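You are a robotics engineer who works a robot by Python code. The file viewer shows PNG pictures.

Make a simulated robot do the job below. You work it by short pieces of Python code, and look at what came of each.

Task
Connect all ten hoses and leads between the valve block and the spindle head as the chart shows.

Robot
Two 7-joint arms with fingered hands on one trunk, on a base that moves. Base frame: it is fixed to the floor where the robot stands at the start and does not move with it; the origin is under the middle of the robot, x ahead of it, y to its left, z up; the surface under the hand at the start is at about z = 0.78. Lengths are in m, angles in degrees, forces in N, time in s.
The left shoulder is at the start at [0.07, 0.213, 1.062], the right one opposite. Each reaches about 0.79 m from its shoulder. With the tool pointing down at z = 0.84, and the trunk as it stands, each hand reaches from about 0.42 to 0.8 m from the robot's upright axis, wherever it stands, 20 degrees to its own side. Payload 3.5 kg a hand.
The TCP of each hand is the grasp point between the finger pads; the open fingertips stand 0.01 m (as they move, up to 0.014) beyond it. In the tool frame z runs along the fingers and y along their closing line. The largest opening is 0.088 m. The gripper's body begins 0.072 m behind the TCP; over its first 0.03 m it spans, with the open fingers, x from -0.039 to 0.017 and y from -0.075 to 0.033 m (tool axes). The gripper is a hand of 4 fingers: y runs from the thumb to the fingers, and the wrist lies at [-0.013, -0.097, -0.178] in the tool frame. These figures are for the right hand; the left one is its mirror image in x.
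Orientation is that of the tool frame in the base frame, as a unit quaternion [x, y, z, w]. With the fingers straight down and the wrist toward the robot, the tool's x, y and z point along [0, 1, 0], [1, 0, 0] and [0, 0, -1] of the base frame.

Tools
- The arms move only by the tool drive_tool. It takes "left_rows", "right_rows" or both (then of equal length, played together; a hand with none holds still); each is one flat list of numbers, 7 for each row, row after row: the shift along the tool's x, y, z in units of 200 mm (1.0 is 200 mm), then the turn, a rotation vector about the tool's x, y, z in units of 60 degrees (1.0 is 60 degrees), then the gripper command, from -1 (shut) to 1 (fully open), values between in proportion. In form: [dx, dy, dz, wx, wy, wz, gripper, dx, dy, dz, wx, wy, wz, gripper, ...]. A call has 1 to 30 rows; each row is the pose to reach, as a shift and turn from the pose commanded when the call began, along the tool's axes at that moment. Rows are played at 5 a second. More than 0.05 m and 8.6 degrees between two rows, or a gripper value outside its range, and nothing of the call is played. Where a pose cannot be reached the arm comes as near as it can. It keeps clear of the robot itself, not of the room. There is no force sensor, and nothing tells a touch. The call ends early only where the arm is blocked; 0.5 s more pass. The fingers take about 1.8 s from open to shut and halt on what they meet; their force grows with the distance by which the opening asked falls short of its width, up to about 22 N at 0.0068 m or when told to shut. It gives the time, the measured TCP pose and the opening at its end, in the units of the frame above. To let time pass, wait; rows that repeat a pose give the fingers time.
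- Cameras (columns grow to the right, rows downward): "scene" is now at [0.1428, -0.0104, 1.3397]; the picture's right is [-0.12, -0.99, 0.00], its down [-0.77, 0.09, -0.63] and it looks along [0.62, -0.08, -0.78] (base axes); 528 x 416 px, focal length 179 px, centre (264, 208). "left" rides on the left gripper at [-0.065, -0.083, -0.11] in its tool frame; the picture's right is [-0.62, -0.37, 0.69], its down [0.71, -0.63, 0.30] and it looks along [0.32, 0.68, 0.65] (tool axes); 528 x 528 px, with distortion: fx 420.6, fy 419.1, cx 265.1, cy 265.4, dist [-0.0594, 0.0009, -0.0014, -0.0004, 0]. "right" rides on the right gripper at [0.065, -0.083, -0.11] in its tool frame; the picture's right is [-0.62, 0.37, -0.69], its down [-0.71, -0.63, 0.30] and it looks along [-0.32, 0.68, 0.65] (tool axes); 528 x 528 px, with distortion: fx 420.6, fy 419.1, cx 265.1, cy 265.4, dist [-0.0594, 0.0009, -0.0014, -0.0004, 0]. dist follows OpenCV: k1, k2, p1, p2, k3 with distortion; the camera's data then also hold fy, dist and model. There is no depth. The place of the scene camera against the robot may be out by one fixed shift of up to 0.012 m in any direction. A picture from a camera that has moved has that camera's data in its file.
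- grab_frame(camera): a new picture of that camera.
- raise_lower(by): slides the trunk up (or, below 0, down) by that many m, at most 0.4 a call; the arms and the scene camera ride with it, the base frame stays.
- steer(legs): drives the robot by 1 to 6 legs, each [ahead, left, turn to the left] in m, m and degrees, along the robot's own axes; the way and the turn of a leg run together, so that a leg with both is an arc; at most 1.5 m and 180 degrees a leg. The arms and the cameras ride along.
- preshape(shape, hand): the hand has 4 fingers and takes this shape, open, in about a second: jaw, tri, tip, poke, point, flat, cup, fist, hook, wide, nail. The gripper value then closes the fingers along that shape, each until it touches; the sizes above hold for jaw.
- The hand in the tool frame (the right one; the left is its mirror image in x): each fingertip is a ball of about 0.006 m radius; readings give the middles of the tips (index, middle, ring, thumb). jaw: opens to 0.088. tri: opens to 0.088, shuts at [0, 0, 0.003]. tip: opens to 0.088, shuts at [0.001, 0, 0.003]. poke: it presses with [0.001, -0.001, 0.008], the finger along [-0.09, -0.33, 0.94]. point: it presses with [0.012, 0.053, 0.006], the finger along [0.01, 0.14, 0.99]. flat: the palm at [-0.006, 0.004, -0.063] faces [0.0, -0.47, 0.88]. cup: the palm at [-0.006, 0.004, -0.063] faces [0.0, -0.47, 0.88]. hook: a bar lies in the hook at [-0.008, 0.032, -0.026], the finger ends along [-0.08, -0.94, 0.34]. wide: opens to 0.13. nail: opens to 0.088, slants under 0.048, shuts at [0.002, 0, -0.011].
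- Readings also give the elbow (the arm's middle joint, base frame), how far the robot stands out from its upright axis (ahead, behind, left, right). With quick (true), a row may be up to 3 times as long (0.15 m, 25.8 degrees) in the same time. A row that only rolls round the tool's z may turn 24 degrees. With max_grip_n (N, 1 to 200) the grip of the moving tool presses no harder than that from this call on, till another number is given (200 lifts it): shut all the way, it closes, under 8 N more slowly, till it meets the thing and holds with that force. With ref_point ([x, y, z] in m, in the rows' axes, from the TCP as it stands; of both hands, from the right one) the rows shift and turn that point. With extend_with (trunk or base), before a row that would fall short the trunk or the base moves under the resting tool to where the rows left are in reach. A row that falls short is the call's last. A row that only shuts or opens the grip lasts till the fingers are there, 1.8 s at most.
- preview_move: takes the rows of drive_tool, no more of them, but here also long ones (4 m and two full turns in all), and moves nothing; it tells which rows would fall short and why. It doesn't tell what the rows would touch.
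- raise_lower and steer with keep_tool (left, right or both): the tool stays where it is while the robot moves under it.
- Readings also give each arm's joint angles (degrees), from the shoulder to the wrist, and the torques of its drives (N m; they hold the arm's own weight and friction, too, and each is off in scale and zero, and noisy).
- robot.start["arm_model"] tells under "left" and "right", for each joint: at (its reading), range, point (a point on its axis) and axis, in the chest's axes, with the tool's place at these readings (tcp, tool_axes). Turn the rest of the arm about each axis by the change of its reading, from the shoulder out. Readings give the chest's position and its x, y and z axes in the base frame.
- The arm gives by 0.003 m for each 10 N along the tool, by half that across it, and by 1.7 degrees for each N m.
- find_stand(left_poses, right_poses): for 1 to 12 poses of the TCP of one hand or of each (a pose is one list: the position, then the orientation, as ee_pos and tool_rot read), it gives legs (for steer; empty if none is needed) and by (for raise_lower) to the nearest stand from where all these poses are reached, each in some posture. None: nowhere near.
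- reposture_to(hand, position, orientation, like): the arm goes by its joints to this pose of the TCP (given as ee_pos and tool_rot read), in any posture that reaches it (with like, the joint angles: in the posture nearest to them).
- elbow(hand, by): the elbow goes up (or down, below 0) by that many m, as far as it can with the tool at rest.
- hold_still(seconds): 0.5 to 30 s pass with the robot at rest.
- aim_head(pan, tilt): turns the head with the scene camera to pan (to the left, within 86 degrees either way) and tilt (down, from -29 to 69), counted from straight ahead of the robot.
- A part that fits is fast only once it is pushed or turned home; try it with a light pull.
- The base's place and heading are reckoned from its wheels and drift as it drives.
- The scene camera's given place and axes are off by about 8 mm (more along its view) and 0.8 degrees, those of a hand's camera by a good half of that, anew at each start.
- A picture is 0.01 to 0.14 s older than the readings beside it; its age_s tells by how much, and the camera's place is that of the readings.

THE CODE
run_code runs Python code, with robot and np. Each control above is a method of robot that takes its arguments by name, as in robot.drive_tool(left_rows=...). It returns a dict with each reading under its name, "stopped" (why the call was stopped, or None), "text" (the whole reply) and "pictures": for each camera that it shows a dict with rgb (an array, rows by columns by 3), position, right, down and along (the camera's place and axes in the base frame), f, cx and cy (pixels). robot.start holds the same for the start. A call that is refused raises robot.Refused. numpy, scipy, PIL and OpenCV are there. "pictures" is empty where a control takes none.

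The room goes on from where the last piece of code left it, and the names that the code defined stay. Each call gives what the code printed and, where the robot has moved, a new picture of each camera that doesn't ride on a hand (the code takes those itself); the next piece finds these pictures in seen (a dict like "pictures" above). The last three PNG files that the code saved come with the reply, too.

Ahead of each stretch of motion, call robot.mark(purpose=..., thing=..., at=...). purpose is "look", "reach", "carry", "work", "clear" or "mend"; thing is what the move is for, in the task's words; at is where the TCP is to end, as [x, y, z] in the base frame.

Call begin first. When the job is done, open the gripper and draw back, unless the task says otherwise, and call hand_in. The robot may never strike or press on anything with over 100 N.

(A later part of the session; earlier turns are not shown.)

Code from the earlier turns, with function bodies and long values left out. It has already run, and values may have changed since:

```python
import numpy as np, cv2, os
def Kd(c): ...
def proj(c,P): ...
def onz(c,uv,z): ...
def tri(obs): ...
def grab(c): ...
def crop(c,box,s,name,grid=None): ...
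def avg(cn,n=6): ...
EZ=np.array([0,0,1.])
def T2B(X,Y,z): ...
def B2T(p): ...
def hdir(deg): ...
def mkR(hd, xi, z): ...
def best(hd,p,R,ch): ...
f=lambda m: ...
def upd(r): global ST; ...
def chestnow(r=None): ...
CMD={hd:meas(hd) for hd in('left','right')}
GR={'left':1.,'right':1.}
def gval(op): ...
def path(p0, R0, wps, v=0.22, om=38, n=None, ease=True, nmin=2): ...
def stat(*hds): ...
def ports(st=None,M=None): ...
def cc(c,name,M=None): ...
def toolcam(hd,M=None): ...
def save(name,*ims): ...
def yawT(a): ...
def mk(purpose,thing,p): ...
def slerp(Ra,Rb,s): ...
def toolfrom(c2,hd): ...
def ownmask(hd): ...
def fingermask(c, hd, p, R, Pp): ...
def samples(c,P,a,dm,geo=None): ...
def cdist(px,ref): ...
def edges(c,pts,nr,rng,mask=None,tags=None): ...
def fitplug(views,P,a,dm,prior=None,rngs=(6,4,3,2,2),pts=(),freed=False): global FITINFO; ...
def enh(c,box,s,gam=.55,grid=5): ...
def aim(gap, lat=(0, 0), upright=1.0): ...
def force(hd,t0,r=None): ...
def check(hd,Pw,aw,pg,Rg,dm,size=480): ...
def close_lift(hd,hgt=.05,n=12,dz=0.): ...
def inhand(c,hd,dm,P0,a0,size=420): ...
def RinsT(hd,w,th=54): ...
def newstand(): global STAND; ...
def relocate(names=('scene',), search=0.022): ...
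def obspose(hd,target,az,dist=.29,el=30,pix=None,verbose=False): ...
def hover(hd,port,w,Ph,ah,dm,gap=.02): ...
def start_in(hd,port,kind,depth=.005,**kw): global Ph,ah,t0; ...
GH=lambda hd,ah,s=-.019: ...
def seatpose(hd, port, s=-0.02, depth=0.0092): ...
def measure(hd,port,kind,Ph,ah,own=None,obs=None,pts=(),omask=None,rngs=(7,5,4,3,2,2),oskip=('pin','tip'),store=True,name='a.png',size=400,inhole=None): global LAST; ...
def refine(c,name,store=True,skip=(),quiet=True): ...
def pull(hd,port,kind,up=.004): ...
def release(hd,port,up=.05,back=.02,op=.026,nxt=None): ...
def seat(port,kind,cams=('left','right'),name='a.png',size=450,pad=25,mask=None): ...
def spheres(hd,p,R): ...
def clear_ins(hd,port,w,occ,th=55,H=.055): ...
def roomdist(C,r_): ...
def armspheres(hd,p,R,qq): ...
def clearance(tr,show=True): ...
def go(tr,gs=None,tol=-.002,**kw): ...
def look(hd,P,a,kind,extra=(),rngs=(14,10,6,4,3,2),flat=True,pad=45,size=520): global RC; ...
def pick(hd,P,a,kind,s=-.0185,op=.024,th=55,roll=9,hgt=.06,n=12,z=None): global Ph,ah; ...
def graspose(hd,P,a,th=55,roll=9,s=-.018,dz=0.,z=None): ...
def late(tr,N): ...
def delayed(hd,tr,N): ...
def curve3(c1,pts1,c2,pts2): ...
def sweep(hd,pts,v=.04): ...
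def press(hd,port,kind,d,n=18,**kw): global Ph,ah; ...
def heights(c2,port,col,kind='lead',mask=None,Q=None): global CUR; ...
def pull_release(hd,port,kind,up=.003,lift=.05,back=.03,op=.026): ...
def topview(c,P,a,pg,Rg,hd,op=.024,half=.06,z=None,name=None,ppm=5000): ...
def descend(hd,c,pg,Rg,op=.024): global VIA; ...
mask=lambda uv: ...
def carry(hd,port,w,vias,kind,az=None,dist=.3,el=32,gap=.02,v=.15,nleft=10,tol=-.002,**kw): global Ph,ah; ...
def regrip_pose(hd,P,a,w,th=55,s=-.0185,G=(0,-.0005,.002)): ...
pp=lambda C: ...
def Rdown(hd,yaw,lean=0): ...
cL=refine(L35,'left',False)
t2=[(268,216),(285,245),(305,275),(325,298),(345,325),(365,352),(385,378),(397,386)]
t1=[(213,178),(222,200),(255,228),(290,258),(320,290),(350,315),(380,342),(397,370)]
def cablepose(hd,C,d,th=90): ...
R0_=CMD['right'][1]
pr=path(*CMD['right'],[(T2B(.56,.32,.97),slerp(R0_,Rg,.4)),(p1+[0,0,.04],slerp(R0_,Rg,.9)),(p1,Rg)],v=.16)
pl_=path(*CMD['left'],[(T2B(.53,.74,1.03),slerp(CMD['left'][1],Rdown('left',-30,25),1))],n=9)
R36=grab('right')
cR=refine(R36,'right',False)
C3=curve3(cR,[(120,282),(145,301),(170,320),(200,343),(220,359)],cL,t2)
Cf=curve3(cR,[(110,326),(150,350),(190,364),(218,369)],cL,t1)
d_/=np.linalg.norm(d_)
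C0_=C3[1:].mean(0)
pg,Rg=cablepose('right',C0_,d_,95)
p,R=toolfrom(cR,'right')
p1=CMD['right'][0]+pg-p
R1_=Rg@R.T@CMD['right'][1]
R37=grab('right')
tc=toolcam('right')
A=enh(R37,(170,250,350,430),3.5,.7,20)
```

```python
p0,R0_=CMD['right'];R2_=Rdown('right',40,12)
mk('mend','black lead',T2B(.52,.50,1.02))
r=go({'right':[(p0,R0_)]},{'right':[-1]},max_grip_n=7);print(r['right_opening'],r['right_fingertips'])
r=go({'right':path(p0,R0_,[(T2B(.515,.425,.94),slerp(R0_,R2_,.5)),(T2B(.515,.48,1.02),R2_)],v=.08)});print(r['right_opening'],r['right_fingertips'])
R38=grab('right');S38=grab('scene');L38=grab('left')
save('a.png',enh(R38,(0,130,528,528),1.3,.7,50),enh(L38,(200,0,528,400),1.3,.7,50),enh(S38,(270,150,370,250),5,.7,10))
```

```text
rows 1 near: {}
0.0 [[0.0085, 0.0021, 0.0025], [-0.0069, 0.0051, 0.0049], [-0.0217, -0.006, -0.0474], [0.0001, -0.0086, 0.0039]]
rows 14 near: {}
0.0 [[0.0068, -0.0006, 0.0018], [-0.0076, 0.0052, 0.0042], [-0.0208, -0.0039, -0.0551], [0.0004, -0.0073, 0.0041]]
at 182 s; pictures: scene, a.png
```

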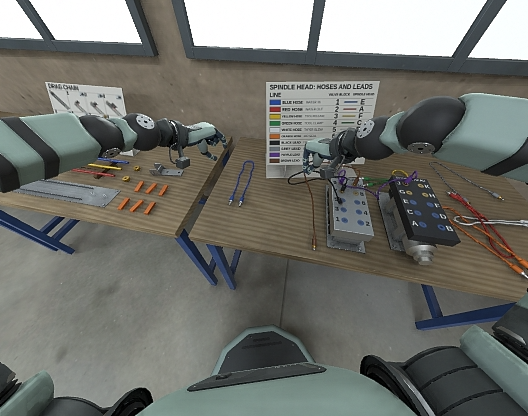

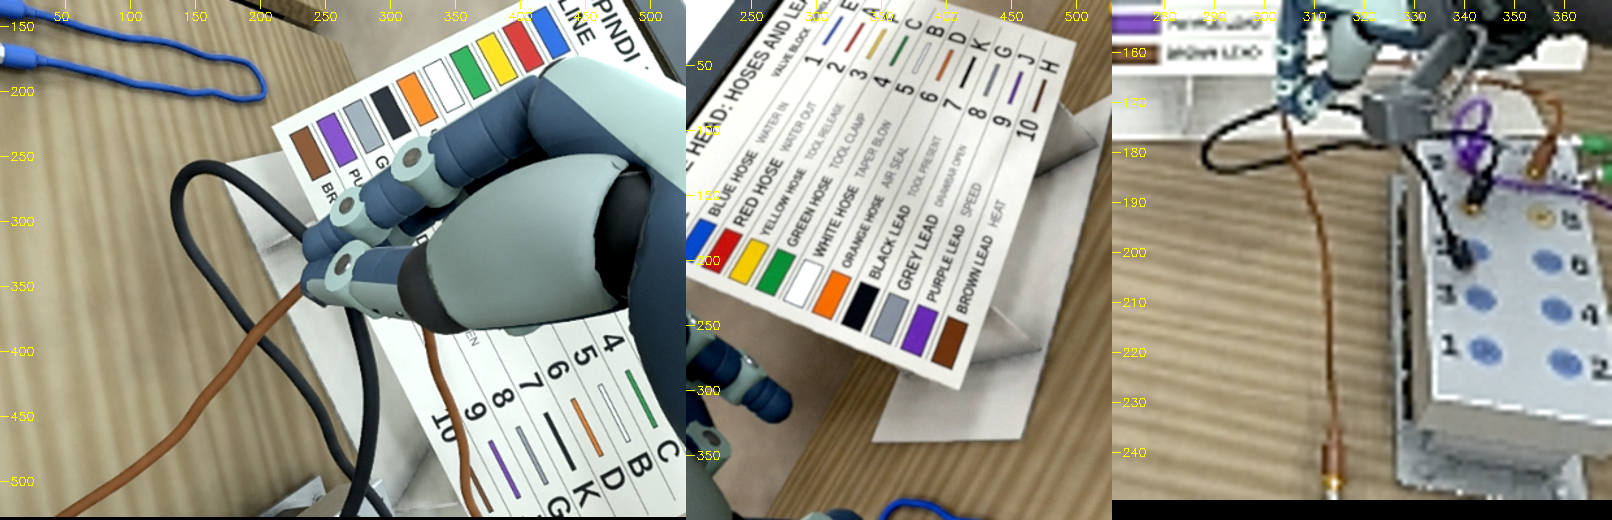

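```python
p0,R0_=CMD['right'];R2_=Rdown('right',115,10)
mk('mend','black lead',T2B(.535,.51,.90))
r=go({'right':path(p0,R0_,[(T2B(.525,.50,1.02),slerp(R0_,R2_,.55)),(T2B(.535,.51,.99),R2_),(T2B(.535,.51,.90),R2_)],v=.08,om=30)});stat('right')
R39=grab('right');S39=grab('scene');L39=grab('left')
save('a.png',enh(R39,(0,0,528,528),1.1,.7,50),enh(L39,(200,128,528,528),1.3,.7,50),enh(S39,(250,160,350,260),5,.7,10))
```

```text
rows 21 near: {}
right T [0.5351 0.5114 0.9015] err mm [0.1 1.4 1.5] deg 0.33 open 0.0 q [116.7, 30.9, 40.1, 70.6, 5.2, -64.2, -103.1] elb [0.37 0.24 1.16]
at 187 s; pictures: scene, a.png
```

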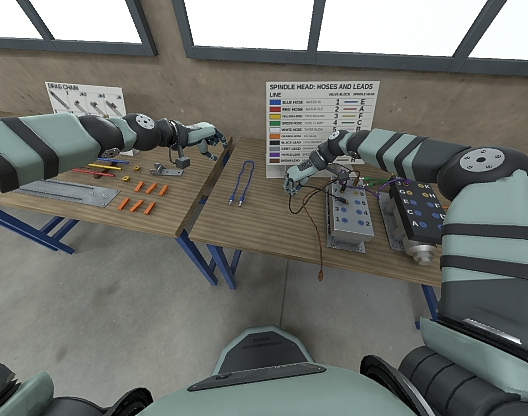

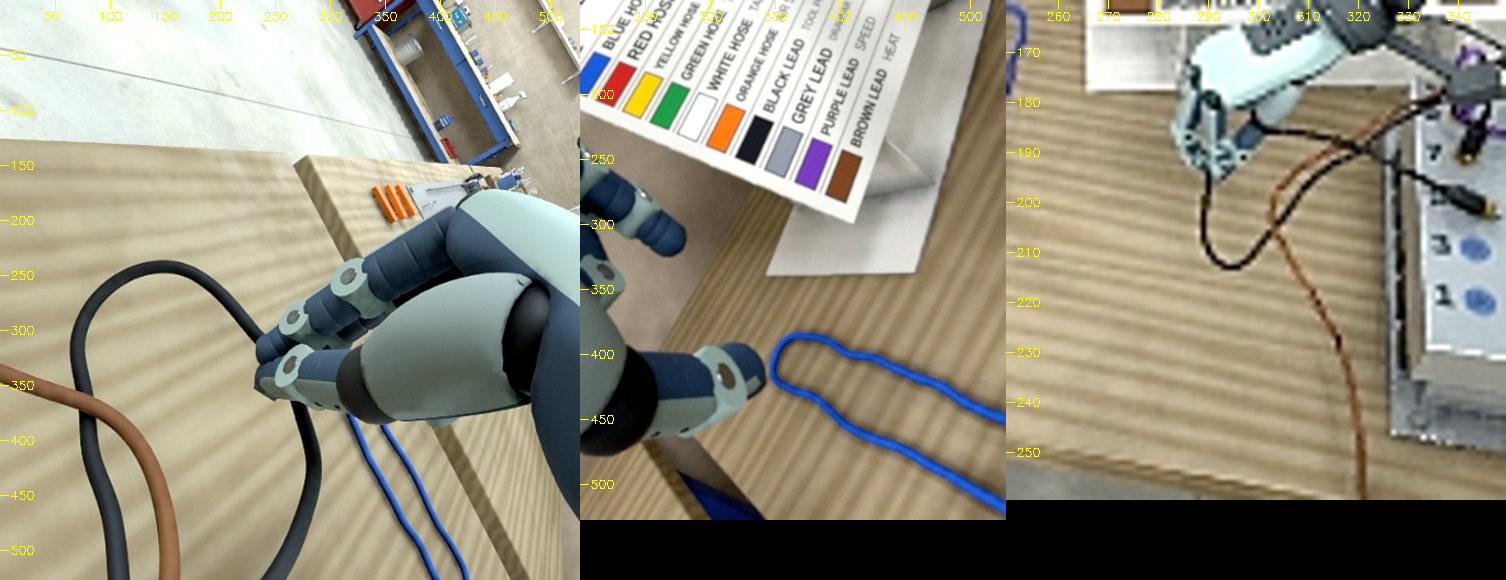

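```python
S39=avg('scene',4);cS=cc(S39,'scene');zv=ports()['5'][2]
save('a.png',enh(S39,(320,175,370,225),11,.7,5),enh(S39,(295,240,345,290),11,.7,5))
A=onz(cS,(339.5,198),zv+.009);B=onz(cS,(346,201),zv+.007);print(B2T(A),B2T(B),yawT(B-A),B2T(ports()['7']))
print([B2T(onz(cS,(321,276),z)) for z in(.78,.75,.72,.69)])
for u in(-80,-100,-120):
  for X in(.575,.55,.52):
    P=T2B(X,.31,zv+.0072);pg,Rg=graspose('right',P,hdir(u),z=zv);C,r_=spheres('right',pg,Rg)
    print(u,X,f(best('right',pg,Rg,chestnow())[0]),round(roomdist(C,r_)['plugs']*1e3),end=' | ')
  print()
```

```text
[0.5715 0.3412 0.8684] [0.5635 0.3191 0.8664] -109.89288111306165 [0.6175 0.3295 0.8594]
[array([0.3174, 0.3826, 0.78  ]), array([0.3287, 0.3753, 0.75  ]), array([0.3401, 0.368 , 0.72  ]), array([0.3514, 0.3608, 0.69  ])]
-80 0.575  29 4 | -80 0.55  25 28 | -80 0.52  18 57 | 
-100 0.575  21 -8 | -100 0.55  20 16 | -100 0.52  19 45 | 
-120 0.575  12 -9 | -120 0.55  13 3 | -120 0.52  13 30 |
at 187 s; pictures: a.png
```

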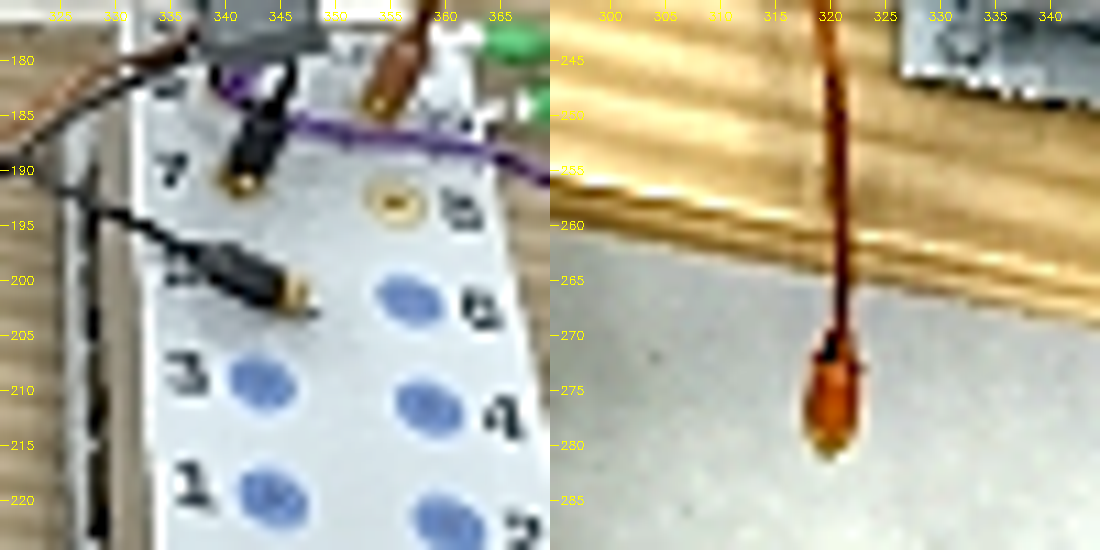

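```python
p0,R0_=CMD['right'];R2_=Rdown('right',122,5)
mk('mend','black lead',T2B(.565,.49,1.07))
r=go({'right':path(p0,R0_,[(T2B(.545,.48,1.04),R2_),(T2B(.565,.49,1.075),R2_)],v=.1,om=30)});stat('right')
R40=grab('right');S40=grab('scene');L40=grab('left')
save('a.png',enh(R40,(0,128,528,528),1.1,.7,50),enh(L40,(200,0,528,528),1,.7,50),enh(S40,(260,120,370,270),4,.7,10))
```

```text
rows 12 near: {}
right T [0.5658 0.4905 1.0753] err mm [0.8 0.5 0.3] deg 0.34 open 0.0 q [122.5, 16.5, 38.7, 33.9, 9.6, -101.0, -101.9] elb [0.36 0.31 1.2 ]
at 191 s; pictures: scene, a.png
```

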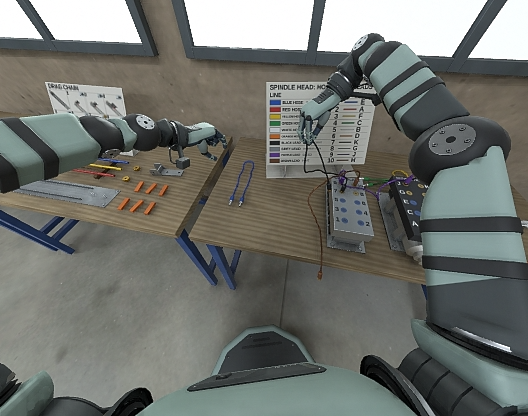

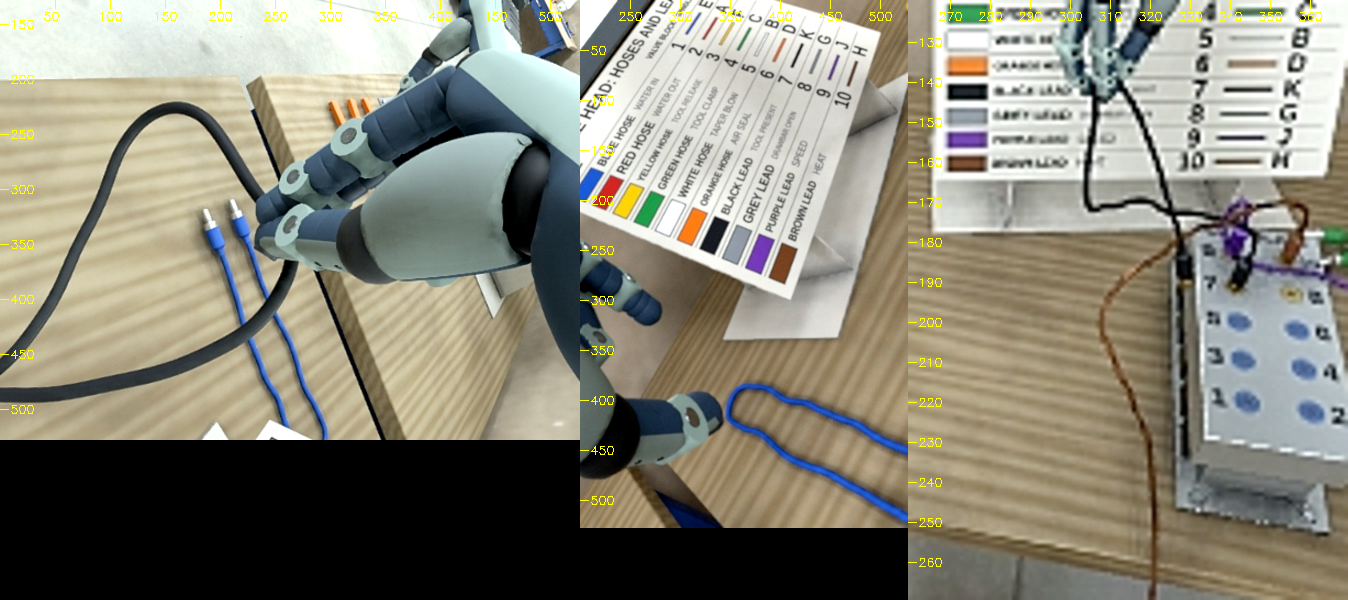

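```python
po,Ro=obspose('left',T2B(.59,.41,.92),125,.36,12,pix=(400,230));print(B2T(po))
mk('look','black and brown leads',po)
r=go({'left':path(*CMD['left'],[(po,Ro)],v=.2)});stat('left')
L41=grab('left');S41=avg('scene',3)
save('a.png',enh(L41,(228,0,528,450),2,.7,20),enh(S41,(295,150,365,215),10,.7,10))
```

```text
[0.5109 0.6194 0.9518]
rows 7 near: {}
left T [0.5109 0.6185 0.9531] err mm [ 0.1 -0.9  1.3] deg 0.15 open 0.0316 q [106.9, 28.3, 48.1, 84.1, -28.6, -22.1, -56.8] elb [0.18 0.9  1.12]
at 193 s; pictures: scene, a.png
```

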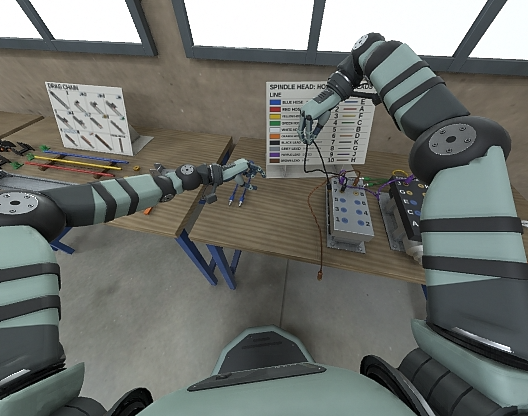

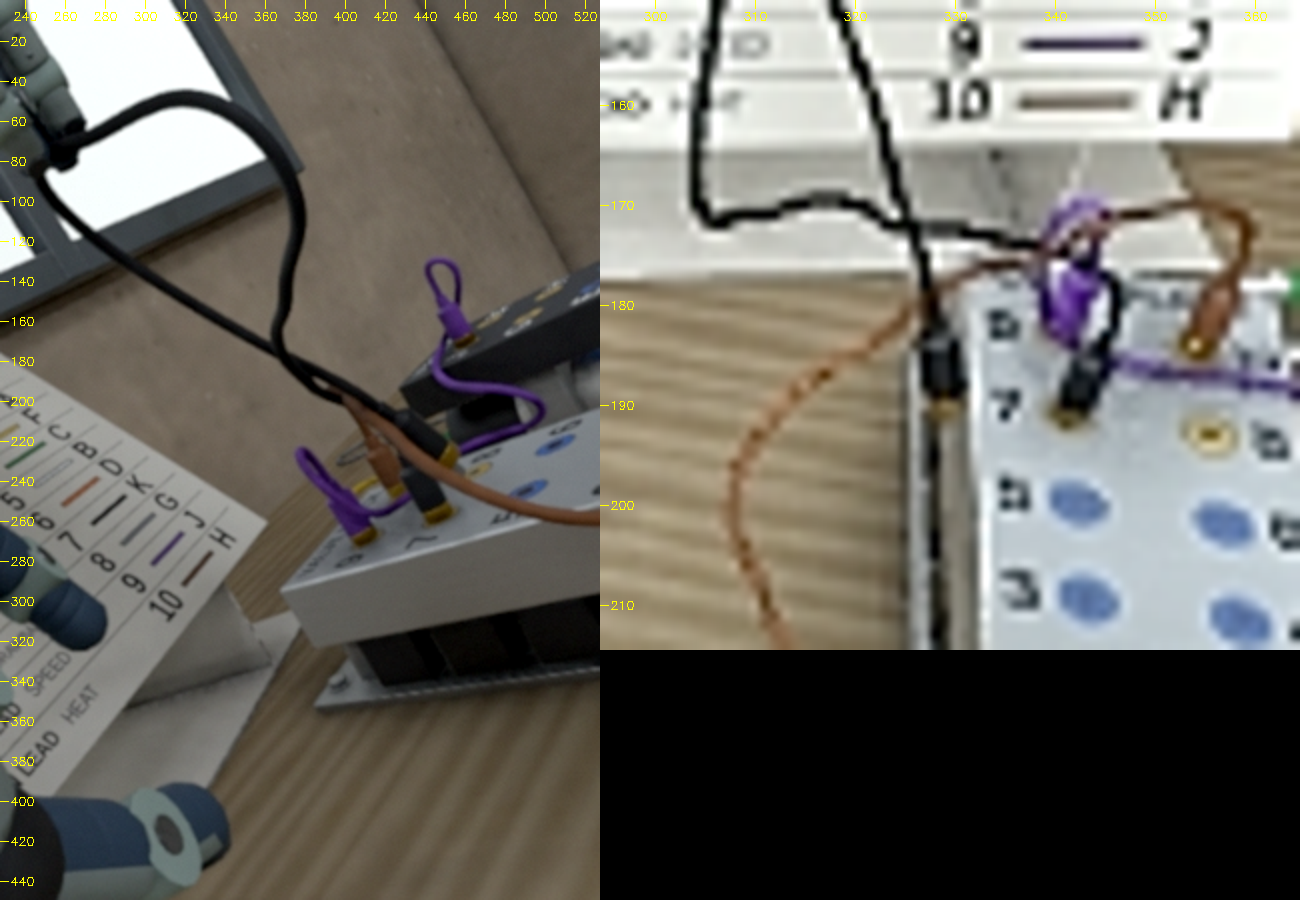

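```python
cL=refine(L41,'left',False);cS=cc(S41,'scene');tp,e=tri([(cL,(451,227)),(cS,(329,190.3))]);print(B2T(tp),e,B2T(tp-CMD['right'][0]))
p0,R0_=CMD['right'];R2_=Rdown('right',112,10);sh=T2B(.515,.338,0)-tp;sh[2]=0
pa=p0+sh+[0,0,-.005];print(B2T(pa))
mk('mend','black lead',T2B(.485,.485,.90))
r=go({'right':path(p0,R0_,[(pa,R0_),(pa+T2B(0,.01,-.06),slerp(R0_,R2_,.5)),(T2B(.485,.485,.90),R2_)],v=.08,om=30)});stat('right')
S42=avg('scene',3);L42=grab('left')
save('a.png',enh(L42,(228,100,528,528),1.5,.7,50),enh(S42,(270,165,380,290),5,.7,10))
```

```text
left no rings [0.565  0.3878 0.9055] [np.float64(0.0008679849007234062), np.float64(0.0008679849007236282)] [ 0.     -0.1022 -0.1695]
[0.515  0.4402 1.07  ]
rows 18 near: {}
right T [0.4856 0.4859 0.9009] err mm [0.6 0.9 0.9] deg 0.06 open 0.0 q [125.3, 40.5, 38.5, 90.4, 11.3, -53.4, -105.1] elb [0.34 0.19 1.18]
at 198 s; pictures: scene, a.png
```

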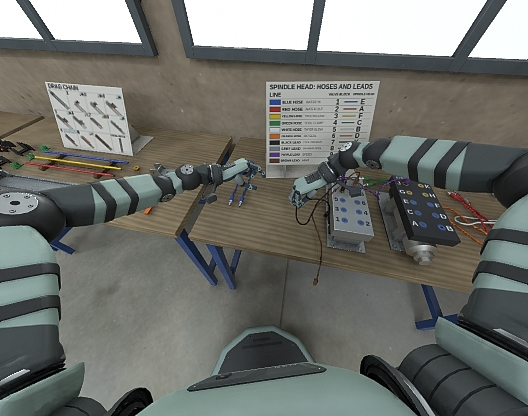

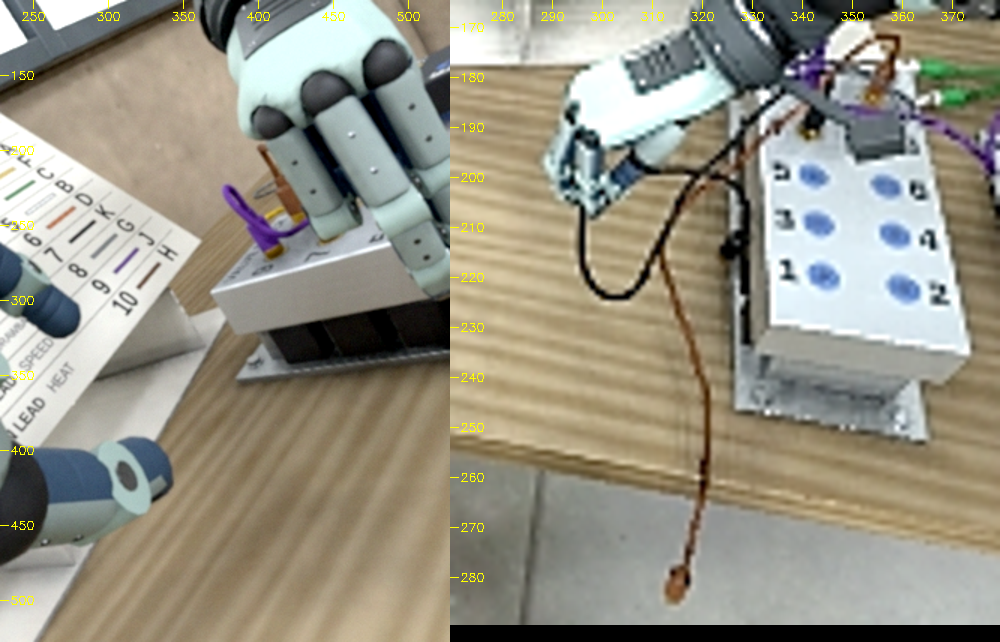

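```python
ch=chestnow()
for X,Y,z in[(.58,.50,1.06),(.61,.54,1.04),(.61,.54,.95),(.60,.56,.85)]:
    print(X,Y,z,[ (yw,ln,f(best('right',T2B(X,Y,z),Rdown('right',yw,ln),ch)[0])) for yw in(100,120) for ln in(10,25,40)])
```

```text
0.58 0.5 1.06 [(100, 10, ' 39'), (100, 25, ' 43'), (100, 40, ' 46'), (120, 10, '  7'), (120, 25, '  -'), (120, 40, '  -')]
0.61 0.54 1.04 [(100, 10, ' 30'), (100, 25, ' 35'), (100, 40, ' 36'), (120, 10, '  -'), (120, 25, '  -'), (120, 40, '  -')]
0.61 0.54 0.95 [(100, 10, ' 39'), (100, 25, ' 38'), (100, 40, ' 36'), (120, 10, '  -'), (120, 25, '  -'), (120, 40, '  -')]
0.6 0.56 0.85 [(100, 10, ' 40'), (100, 25, ' 37'), (100, 40, ' 31'), (120, 10, '  -'), (120, 25, '  -'), (120, 40, '  -')]
at 198 s; pictures: none, as the robot has not moved
```

```python
p0,R0_=CMD['right'];R2_=Rdown('right',108,15)
mk('mend','black lead',T2B(.575,.52,1.075))
r=go({'right':path(p0,R0_,[(T2B(.52,.505,.99),R2_),(T2B(.575,.52,1.075),R2_)],v=.1,om=30)})
r=upd(robot.preshape(shape='tri',hand='left'));GR['left']=1.
S43=avg('scene',3);L43=grab('left');stat()
save('a.png',enh(L43,(200,0,528,428),1.8,.7,20),enh(S43,(280,125,370,215),8.5,.7,10))
```

```text
rows 13 near: {}
left T [0.5112 0.619  0.9529] err mm [ 0.3 -0.4  1.1] deg 0.07 open 0.0807 q [107.0, 28.3, 48.1, 84.1, -28.6, -22.0, -56.8] elb [0.18 0.9  1.12]
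right T [0.5745 0.5206 1.0757] err mm [-0.5  0.6  0.7] deg 0.4 open 0.0 q [122.1, 24.3, 49.4, 44.4, 8.4, -84.4, -88.9] elb [0.36 0.28 1.19]
at 202 s; pictures: scene, a.png
```

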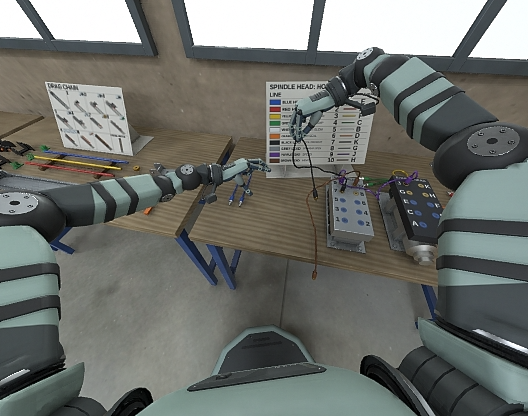

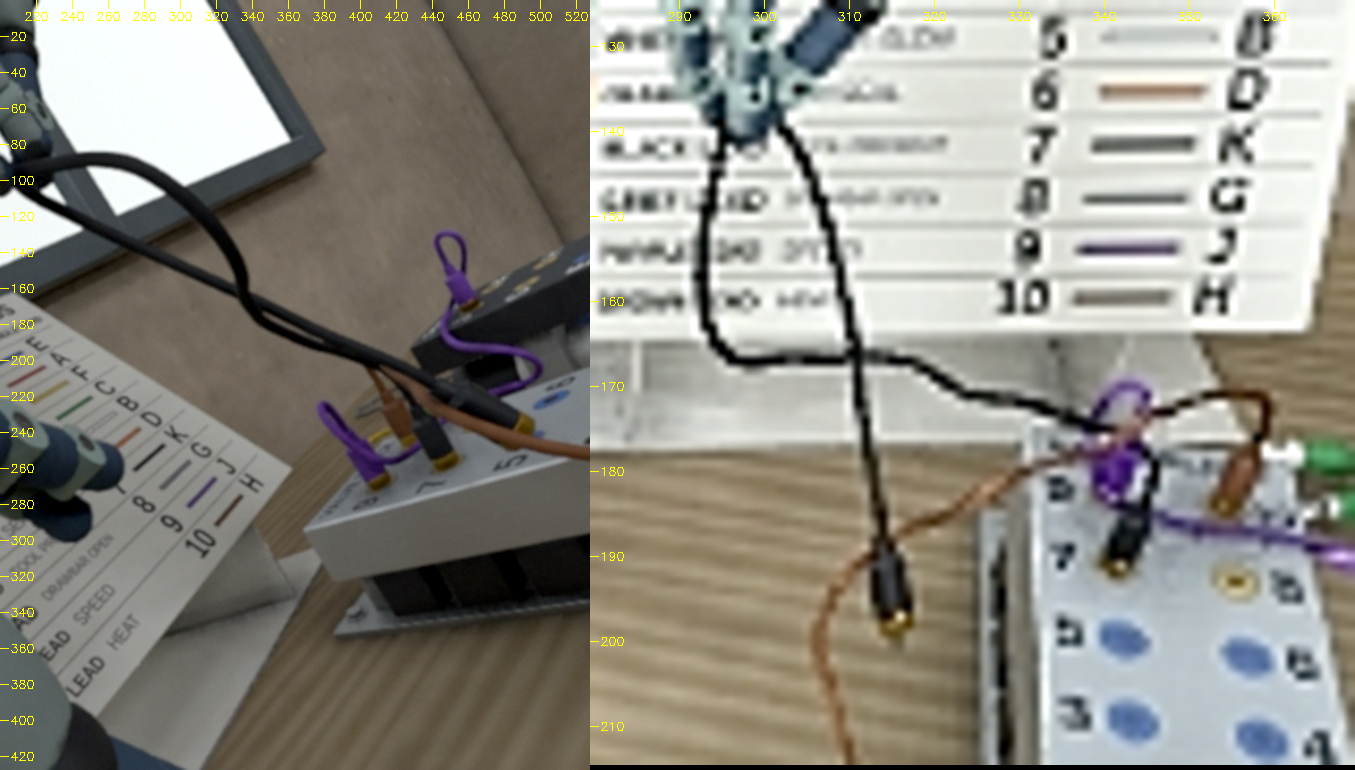

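```python
cL=cc(L43,'left');cS=cc(S43,'scene')
for a_,b_ in[((491,235),(315.5,197.8)),((462,222),(314,190))]:print(tri([(cL,a_),(cS,b_)])[1][0].round(4),B2T(tri([(cL,a_),(cS,b_)])[0]))
print('loose');pp(curve3(cS,[(304,142),(308,152),(310.5,163),(312,174),(313.5,185)],cL,[(220,108),(260,129),(300,148),(340,166),(380,186),(420,205),(450,218)]))
print('fixed');pp(curve3(cS,[(294.5,145),(292.8,155),(294,164),(302,166.5),(314,167),(325,171),(337,174)],cL,[(228,94),(265,88),(295,102),(320,128),(334,155),(345,177),(375,192),(405,202),(425,215)]))
print('brown');pp(curve3(cS,[(345,174),(338,177),(328,181),(320,185.5),(311,190),(307,198)],cL,[(405,203),(425,212),(450,228),(480,240),(505,247),(526,251)]))
```

```text
0.0003 [0.5208 0.4312 0.9043]
0.0032 [0.531  0.4405 0.924 ]
loose
[[0.59  0.498 1.054]
 [0.584 0.482 1.028]
 [0.571 0.468 0.999]
 [0.557 0.457 0.97 ]
 [0.541 0.446 0.94 ]]
fixed
[[0.56  0.524 1.06 ]
 [0.535 0.524 1.044]
 [0.529 0.517 1.02 ]
 [0.548 0.492 1.   ]
 [0.576 0.454 0.982]
 [0.591 0.415 0.961]
 [0.608 0.371 0.942]]
brown
[[0.624 0.34  0.931]
 [0.605 0.365 0.932]
 [0.578 0.398 0.932]
 [0.556 0.423 0.928]
 [0.533 0.45  0.925]
 [0.51  0.459 0.909]]
at 202 s; pictures: none, as the robot has not moved
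```

```python
p0,R0_=CMD['right'];R2_=Rdown('right',112,15);pn=T2B(.475,.455,1.095)
mk('mend','black lead',pn)
def Rside(hd,w,dip=10):
    z=hdir(w)*np.cos(np.radians(dip))-EZ*np.sin(np.radians(dip));xi=EZ-z*z[2];return mkR(hd,xi/np.linalg.norm(xi),z)
Rl=Rside('left',-85,10);pl2=T2B(.44,.475,.975)
pr=path(p0,R0_,[(pn,R2_)],v=.06)
r=go({'right':pr,'left':path(*CMD['left'],[(pl2,Rl)],n=len(pr)+2)},{'left':[gval(.026)]});r=upd(robot.hold_still(seconds=.8))
S44=avg('scene',3);L44=grab('left');stat()
save('a.png',enh(L44,(150,60,528,488),1.8,.7,20),enh(S44,(280,125,380,245),6.4,.7,10))
```

```text
rows 15 near: {}
left T [0.4392 0.4741 0.9763] err mm [-0.8 -0.9  1.3] deg 0.34 open 0.0249 q [100.1, 25.2, 64.0, 112.9, -14.8, 20.4, -2.9] elb [0.2  0.88 1.09]
right T [0.4742 0.4549 1.0948] err mm [-0.8 -0.1 -0.2] deg 0.25 open 0.0 q [144.6, 43.4, 41.6, 82.4, 11.7, -75.8, -89.9] elb [0.29 0.16 1.23]
at 207 s; pictures: scene, a.png
```

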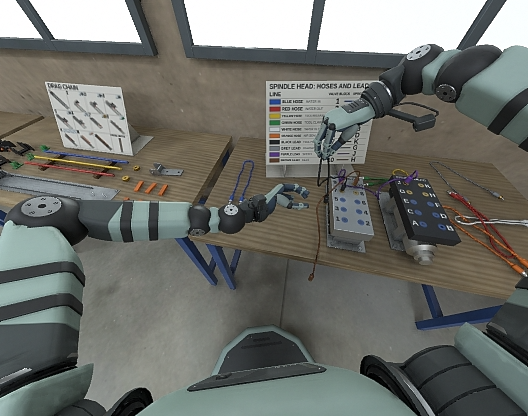

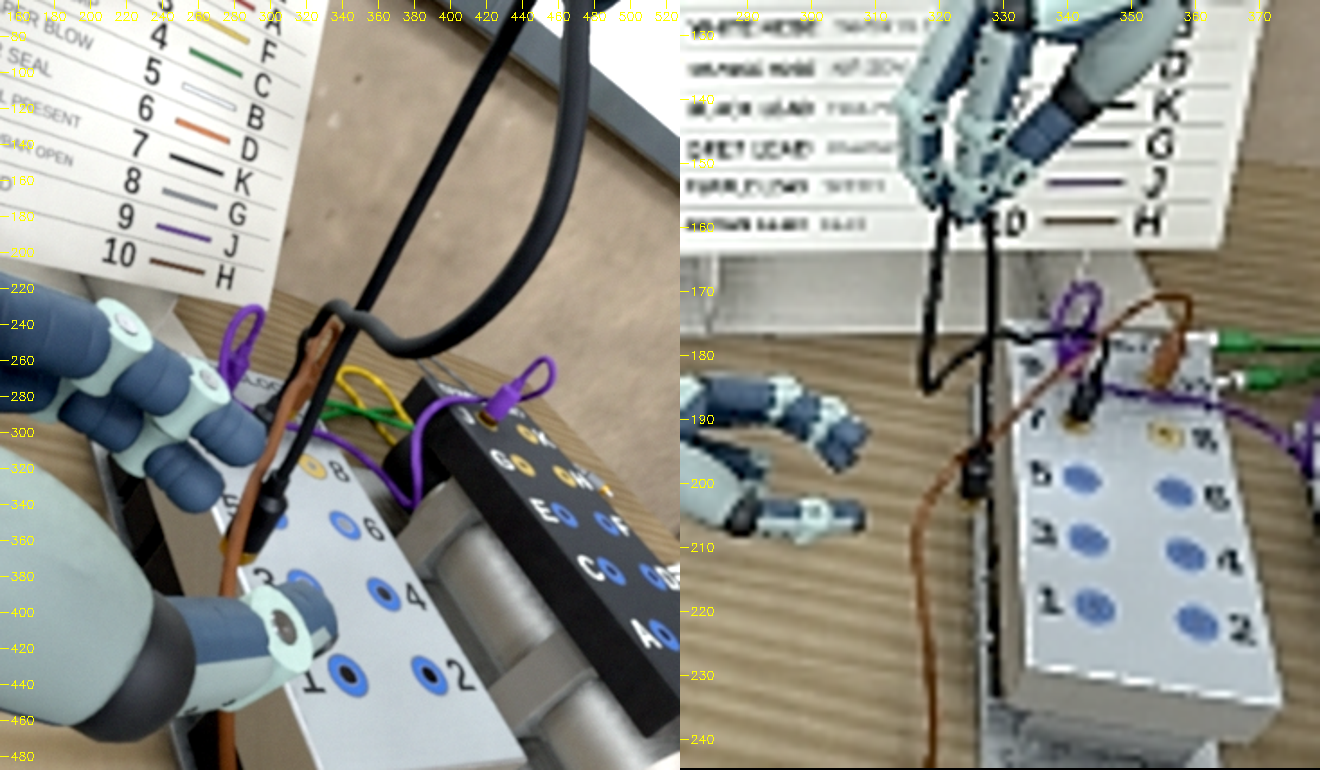

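```python
cL=refine(L44,'left',False);cS=cc(S44,'scene')
for a_,b_ in[((282,364),(324.3,203)),((301,334),(326.3,196))]:print(tri([(cL,a_),(cS,b_)])[1][0].round(4),B2T(tri([(cL,a_),(cS,b_)])[0]))
lo=[(440,68),(400,142),(370,197),(345,243),(325,285),(306,324)]
print('loose');pp(curve3(cS,[(327.5,163),(328,172),(327.8,182),(327,191)],cL,lo))
print('fixed');pp(curve3(cS,[(320.5,163),(319,175),(318.6,184),(324,181),(331,177),(339,177)],cL,[(469,80),(462,150),(440,205),(405,243),(375,254),(350,237),(335,230),(320,248)]))
print('brown');pp(curve3(cS,[(343,178),(336,185),(329,192.5),(322,198),(317,207),(317.5,218)],cL,[(337,240),(320,268),(305,298),(290,335),(279,375),(275,420),(275,480)]))
```

```text
l:1,2,4,6,8 1.1mm/0.1px 0.0007 [0.5062 0.4021 0.9012]
0.0011 [0.5098 0.4028 0.9274]
loose
[[0.502 0.433 1.054]
 [0.508 0.423 1.022]
 [0.511 0.414 0.984]
 [0.51  0.407 0.95 ]]
fixed
[[0.466 0.456 1.077]
 [0.45  0.454 1.055]
 [0.451 0.448 1.026]
 [0.516 0.424 0.982]
 [0.539 0.403 0.981]
 [0.543 0.38  0.982]]
brown
[[0.585 0.354 0.945]
 [0.559 0.374 0.934]
 [0.531 0.394 0.925]
 [0.501 0.416 0.927]
 [0.472 0.428 0.915]
 [0.452 0.419 0.887]]
at 207 s; pictures: none, as the robot has not moved
```

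```python
p0,R0_=CMD['right'];pa=p0+T2B(.003,-.108,0)
mk('mend','black lead',pa-[0,0,.02])
r=go({'right':path(p0,R0_,[(pa+[0,0,.0],R0_),(pa-[0,0,.02],R0_)],v=.06)});r=upd(robot.hold_still(seconds=.6))
S45=avg('scene',3);L45=grab('left');stat('right')
save('a.png',enh(L45,(228,150,528,488),2,.7,20),enh(S45,(300,150,390,245),7,.7,10))
```

```text
rows 13 near: {}
right T [0.4789 0.3469 1.0741] err mm [ 0.9 -0.1 -0.9] deg 0.25 open 0.0 q [155.3, 49.7, 21.7, 82.0, 9.1, -85.6, -99.6] elb [0.26 0.12 1.23]
at 214 s; pictures: scene, a.png
```

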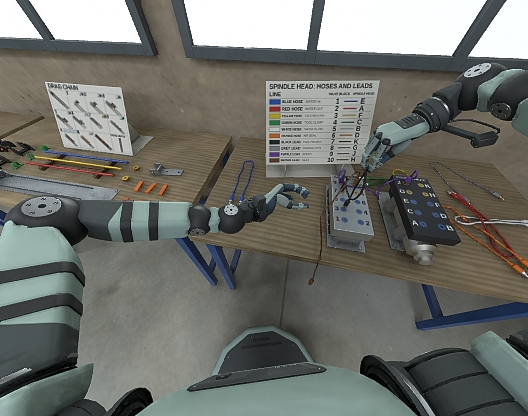

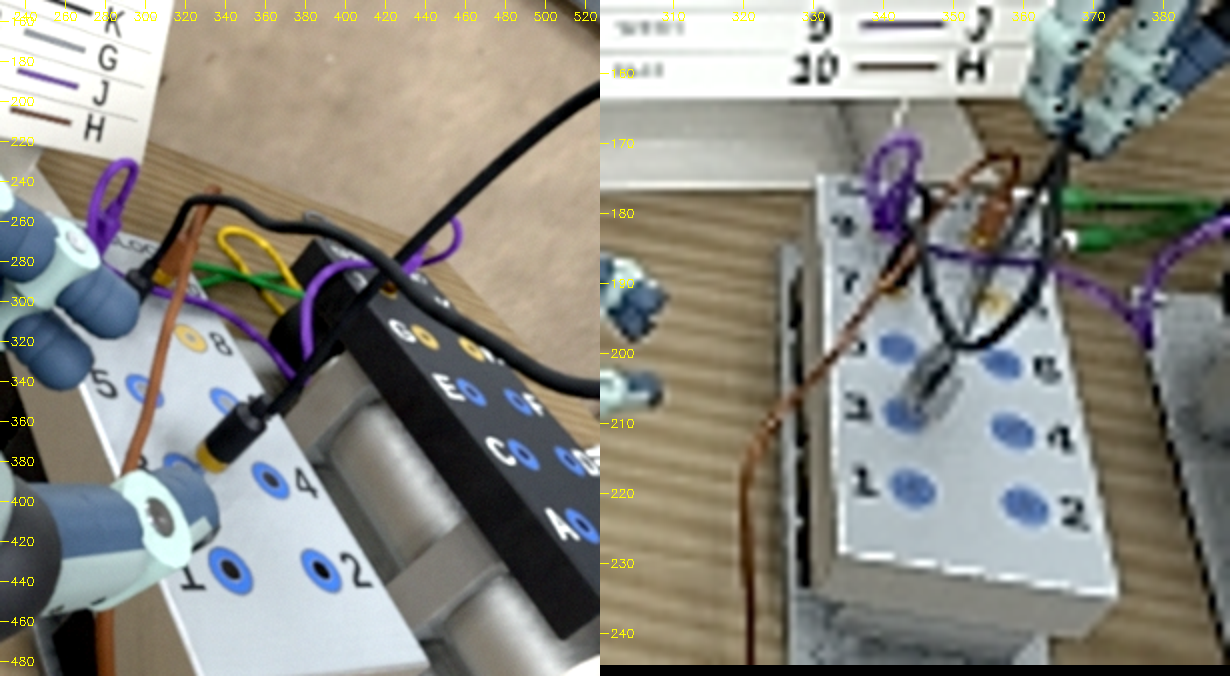

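```python
L46=grab('left');S46=grab('scene');cL=refine(L46,'left',False)
p0,R0_=CMD['right'];R2_=Rdown('right',70,15)
mk('mend','black lead',T2B(.47,.475,.92))
wp=[(p0+T2B(0,-.025,-.003),R0_),(p0+T2B(0,-.02,-.03),R0_),(T2B(.475,.385,1.02),slerp(R0_,R2_,.3)),(T2B(.472,.44,.97),slerp(R0_,R2_,.7)),(T2B(.47,.47,.925),R2_)]
pr=path(p0,R0_,wp,v=.06,om=25)
r=go({'right':pr,'left':path(*CMD['left'],[(T2B(.45,.66,1.0),CMD['left'][1])],n=9)})
S47=grab('scene');L47=grab('left');R47=grab('right');stat('right')
save('a.png',enh(R47,(0,200,528,528),1.3,.7,50),enh(S47,(285,160,390,255),6,.7,10))
```

```text
l:1,2,4,6,8 1.0mm/0.5px rows 23 near: {}
right T [0.4695 0.4717 0.9262] err mm [-0.5  1.7  1.2] deg 0.11 open 0.0 q [147.1, 53.4, 25.2, 120.7, 9.4, -10.4, -74.2] elb [0.28 0.11 1.2 ]
at 222 s; pictures: scene, a.png
```

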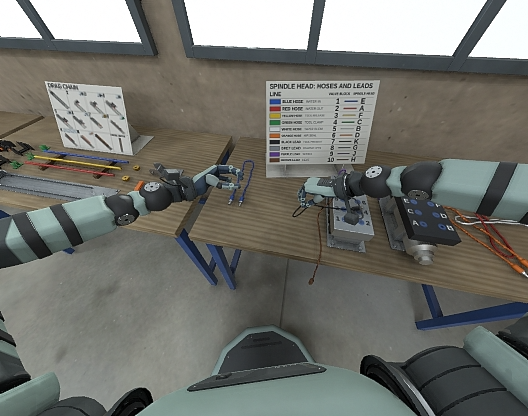

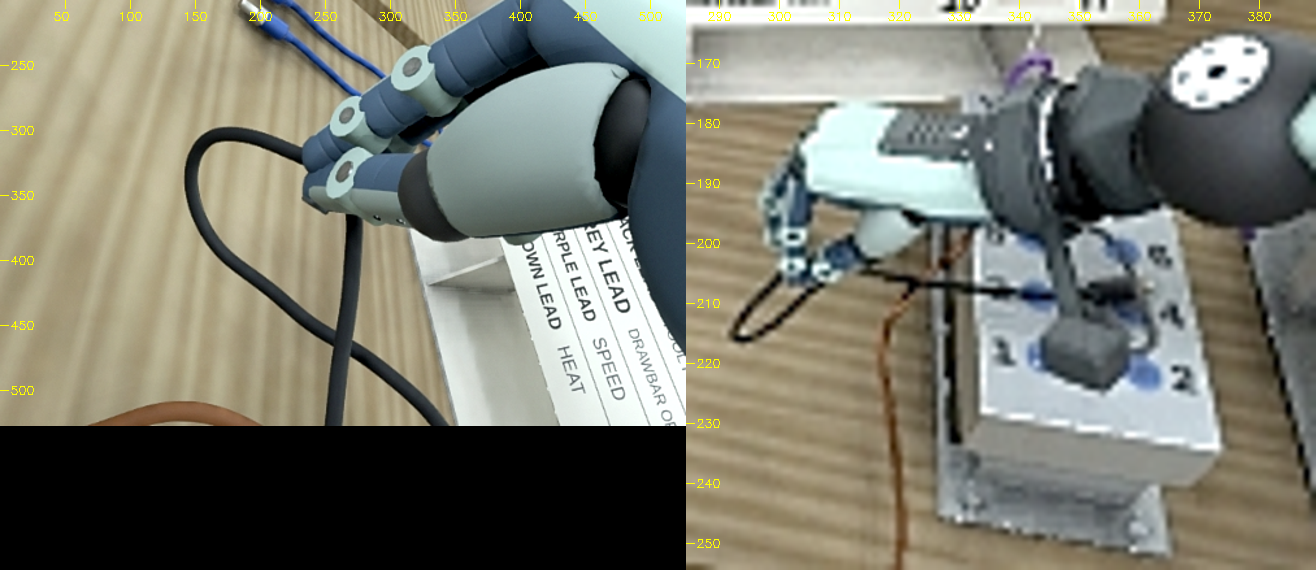

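```python
import inspect
stat()
```

```text
left T [0.4502 0.6586 1.002 ] err mm [ 0.2 -1.4  2. ] deg 0.18 open 0.0249 q [108.5, 50.2, 56.7, 107.9, -14.3, -10.3, -2.1] elb [0.09 0.97 1.11]
right T [0.4695 0.4717 0.9262] err mm [-0.5  1.7  1.2] deg 0.11 open 0.0 q [147.1, 53.4, 25.2, 120.7, 9.4, -10.4, -74.2] elb [0.28 0.11 1.2 ]
at 222 s; pictures: none, as the robot has not moved
```

```python
cs=avg('scene',4);cl=grab('left');cr=grab('right')
save('a.png',enh(cs,(230,130,430,330),4,.8,20))
save('b.png',cl['rgb'],cr['rgb'])
```

```text
at 222 s; pictures: a.png, b.png
```

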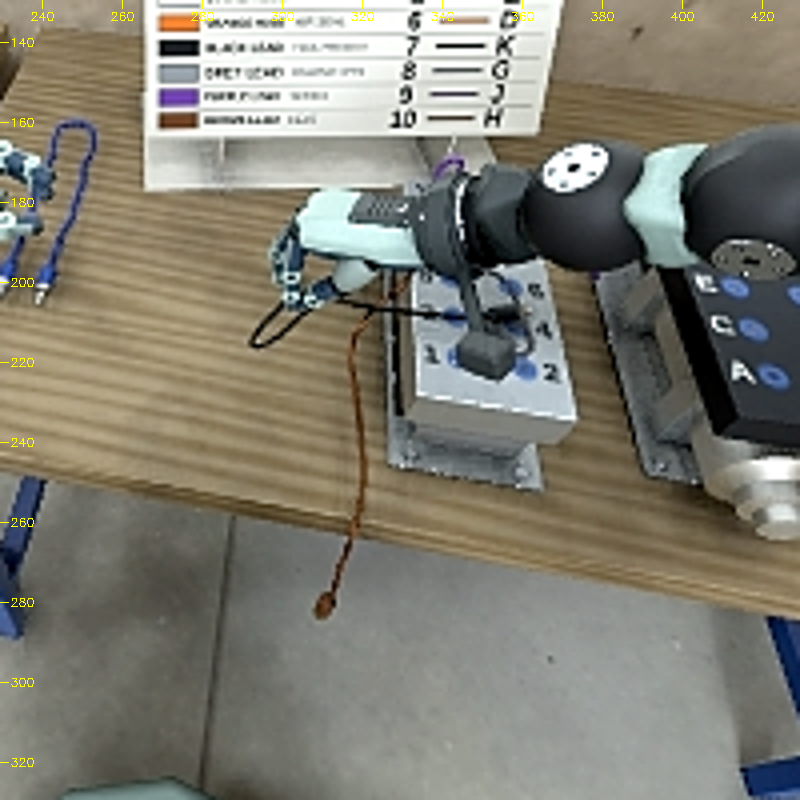

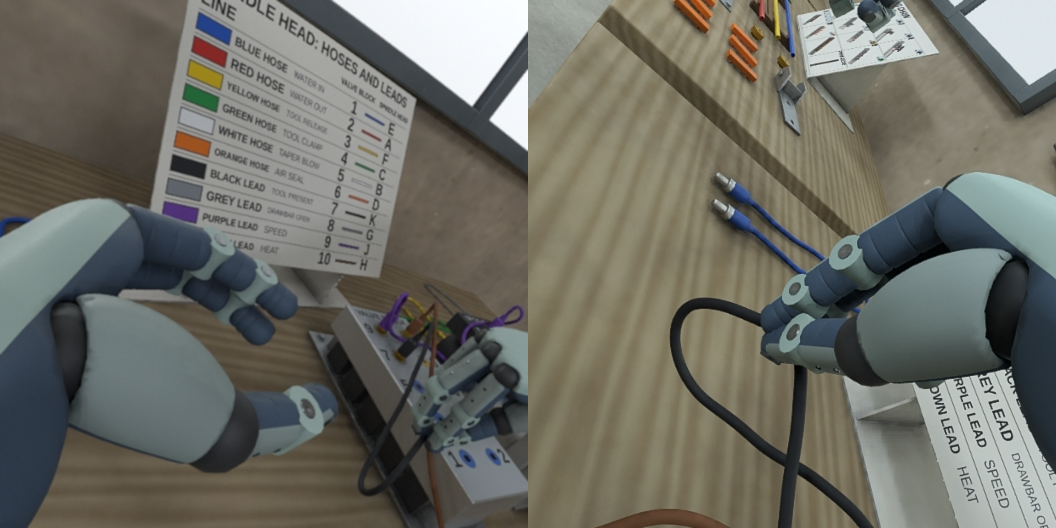

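```python
print(B2T(onz(cc(cs,'scene'),(356,208),.866)),B2T(onz(cc(cs,'scene'),(340,207.5),.864)),B2T(onz(cc(cs,'scene'),(318,205),.90)))
```

```text
[0.5354 0.2892 0.866 ] [0.5288 0.341  0.864 ] [0.4932 0.422  0.9   ]
at 222 s; pictures: none, as the robot has not moved
```

```python
CUR='black';hd='right';ZV=ports()['4'][2];print(ZV)
p0,R0=CMD[hd];p1=T2B(.48,.455,.845)
mk('carry','black lead, cord laid beside the valve block',p1)
tr=path(p0,R0,[(p1,R0)],v=.09)
P=T2B(.536,.275,ZV+.0072);a=hdir(-83)
pg,Rg=graspose(hd,P,a,z=ZV);print(best(hd,pg,Rg,chestnow()),best(hd,p1,R0,chestnow()))
r=go({hd:tr+[tr[-1]]*2},{hd:[-1]*(len(tr))+[gval(.03)]})
cs=avg('scene',3);save('a.png',enh(cs,(270,150,390,270),6,.8,20));save('b.png',grab('left')['rgb'],grab('right')['rgb'])
```

```text
0.8594285289400626
(np.float64(21.608383227826106), array([2.3994, 0.1676, 0.2372, 2.1361, 0.9758, 0.4498, 0.0647])) (np.float64(29.522512080028754), array([ 2.3785,  0.3695, -0.2128,  1.998 , -0.7655, -0.0356, -1.1966]))
rows 9 near: {}
at 226 s; pictures: scene, a.png, b.png
```

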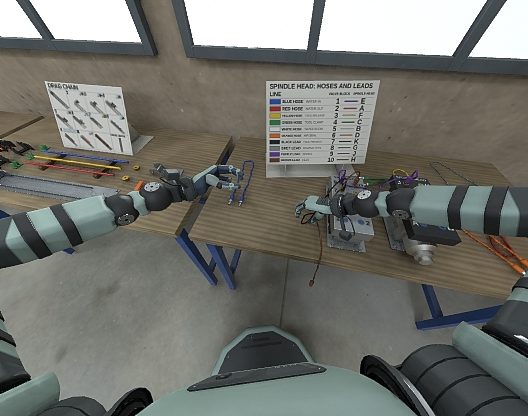

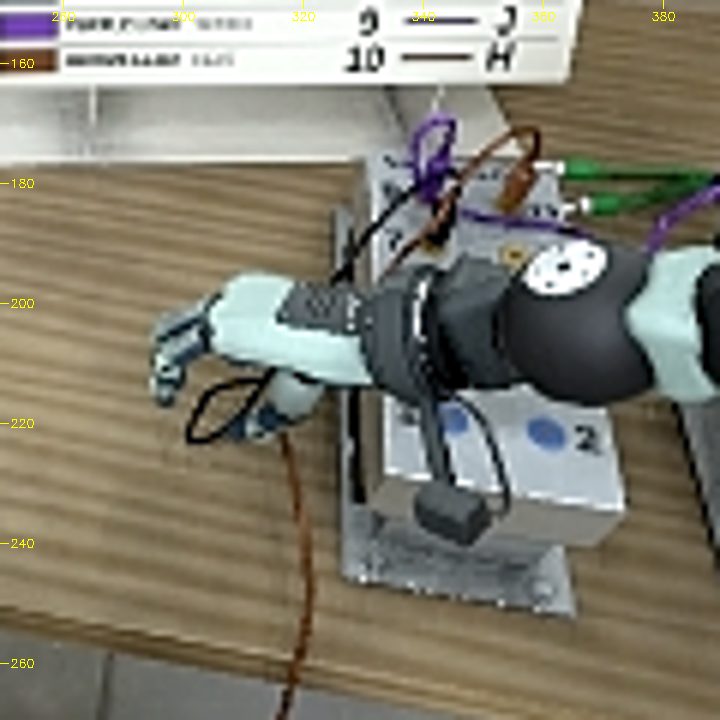

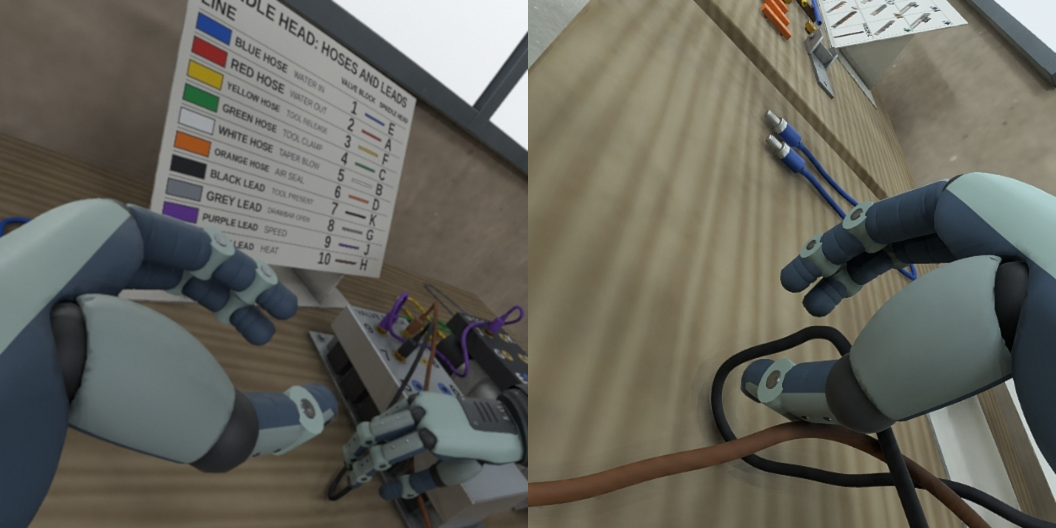

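```python
p0,R0=CMD[hd];pre=pg+[0,0,.045]
mk('reach','black lead',pre)
tr=path(p0,R0,[(p0+[0,0,.07],slerp(R0,Rg,.12)),(T2B(.51,.38,.95),slerp(R0,Rg,.6)),(pre,Rg)],v=.18)
r=go({hd:tr},{hd:[gval(.03)]*4+[gval(.024)]})
RC=grab(hd);save('a.png',crop(RC,(0,0,528,528),1.5,None,50));stat()
```

```text
rows 13 near: {}
left T [0.4504 0.6608 1.0004] err mm [0.4 0.8 0.4] deg 0.18 open 0.0249 q [108.4, 50.2, 56.6, 107.9, -14.4, -10.4, -2.2] elb [0.09 0.97 1.11]
right T [0.5333 0.2951 0.9139] err mm [-0.5  0.7  0.1] deg 0.18 open 0.0234 q [145.2, 15.3, 18.4, 124.1, 60.5, 21.4, -2.3] elb [0.29 0.29 1.28]
at 229 s; pictures: scene, a.png
```

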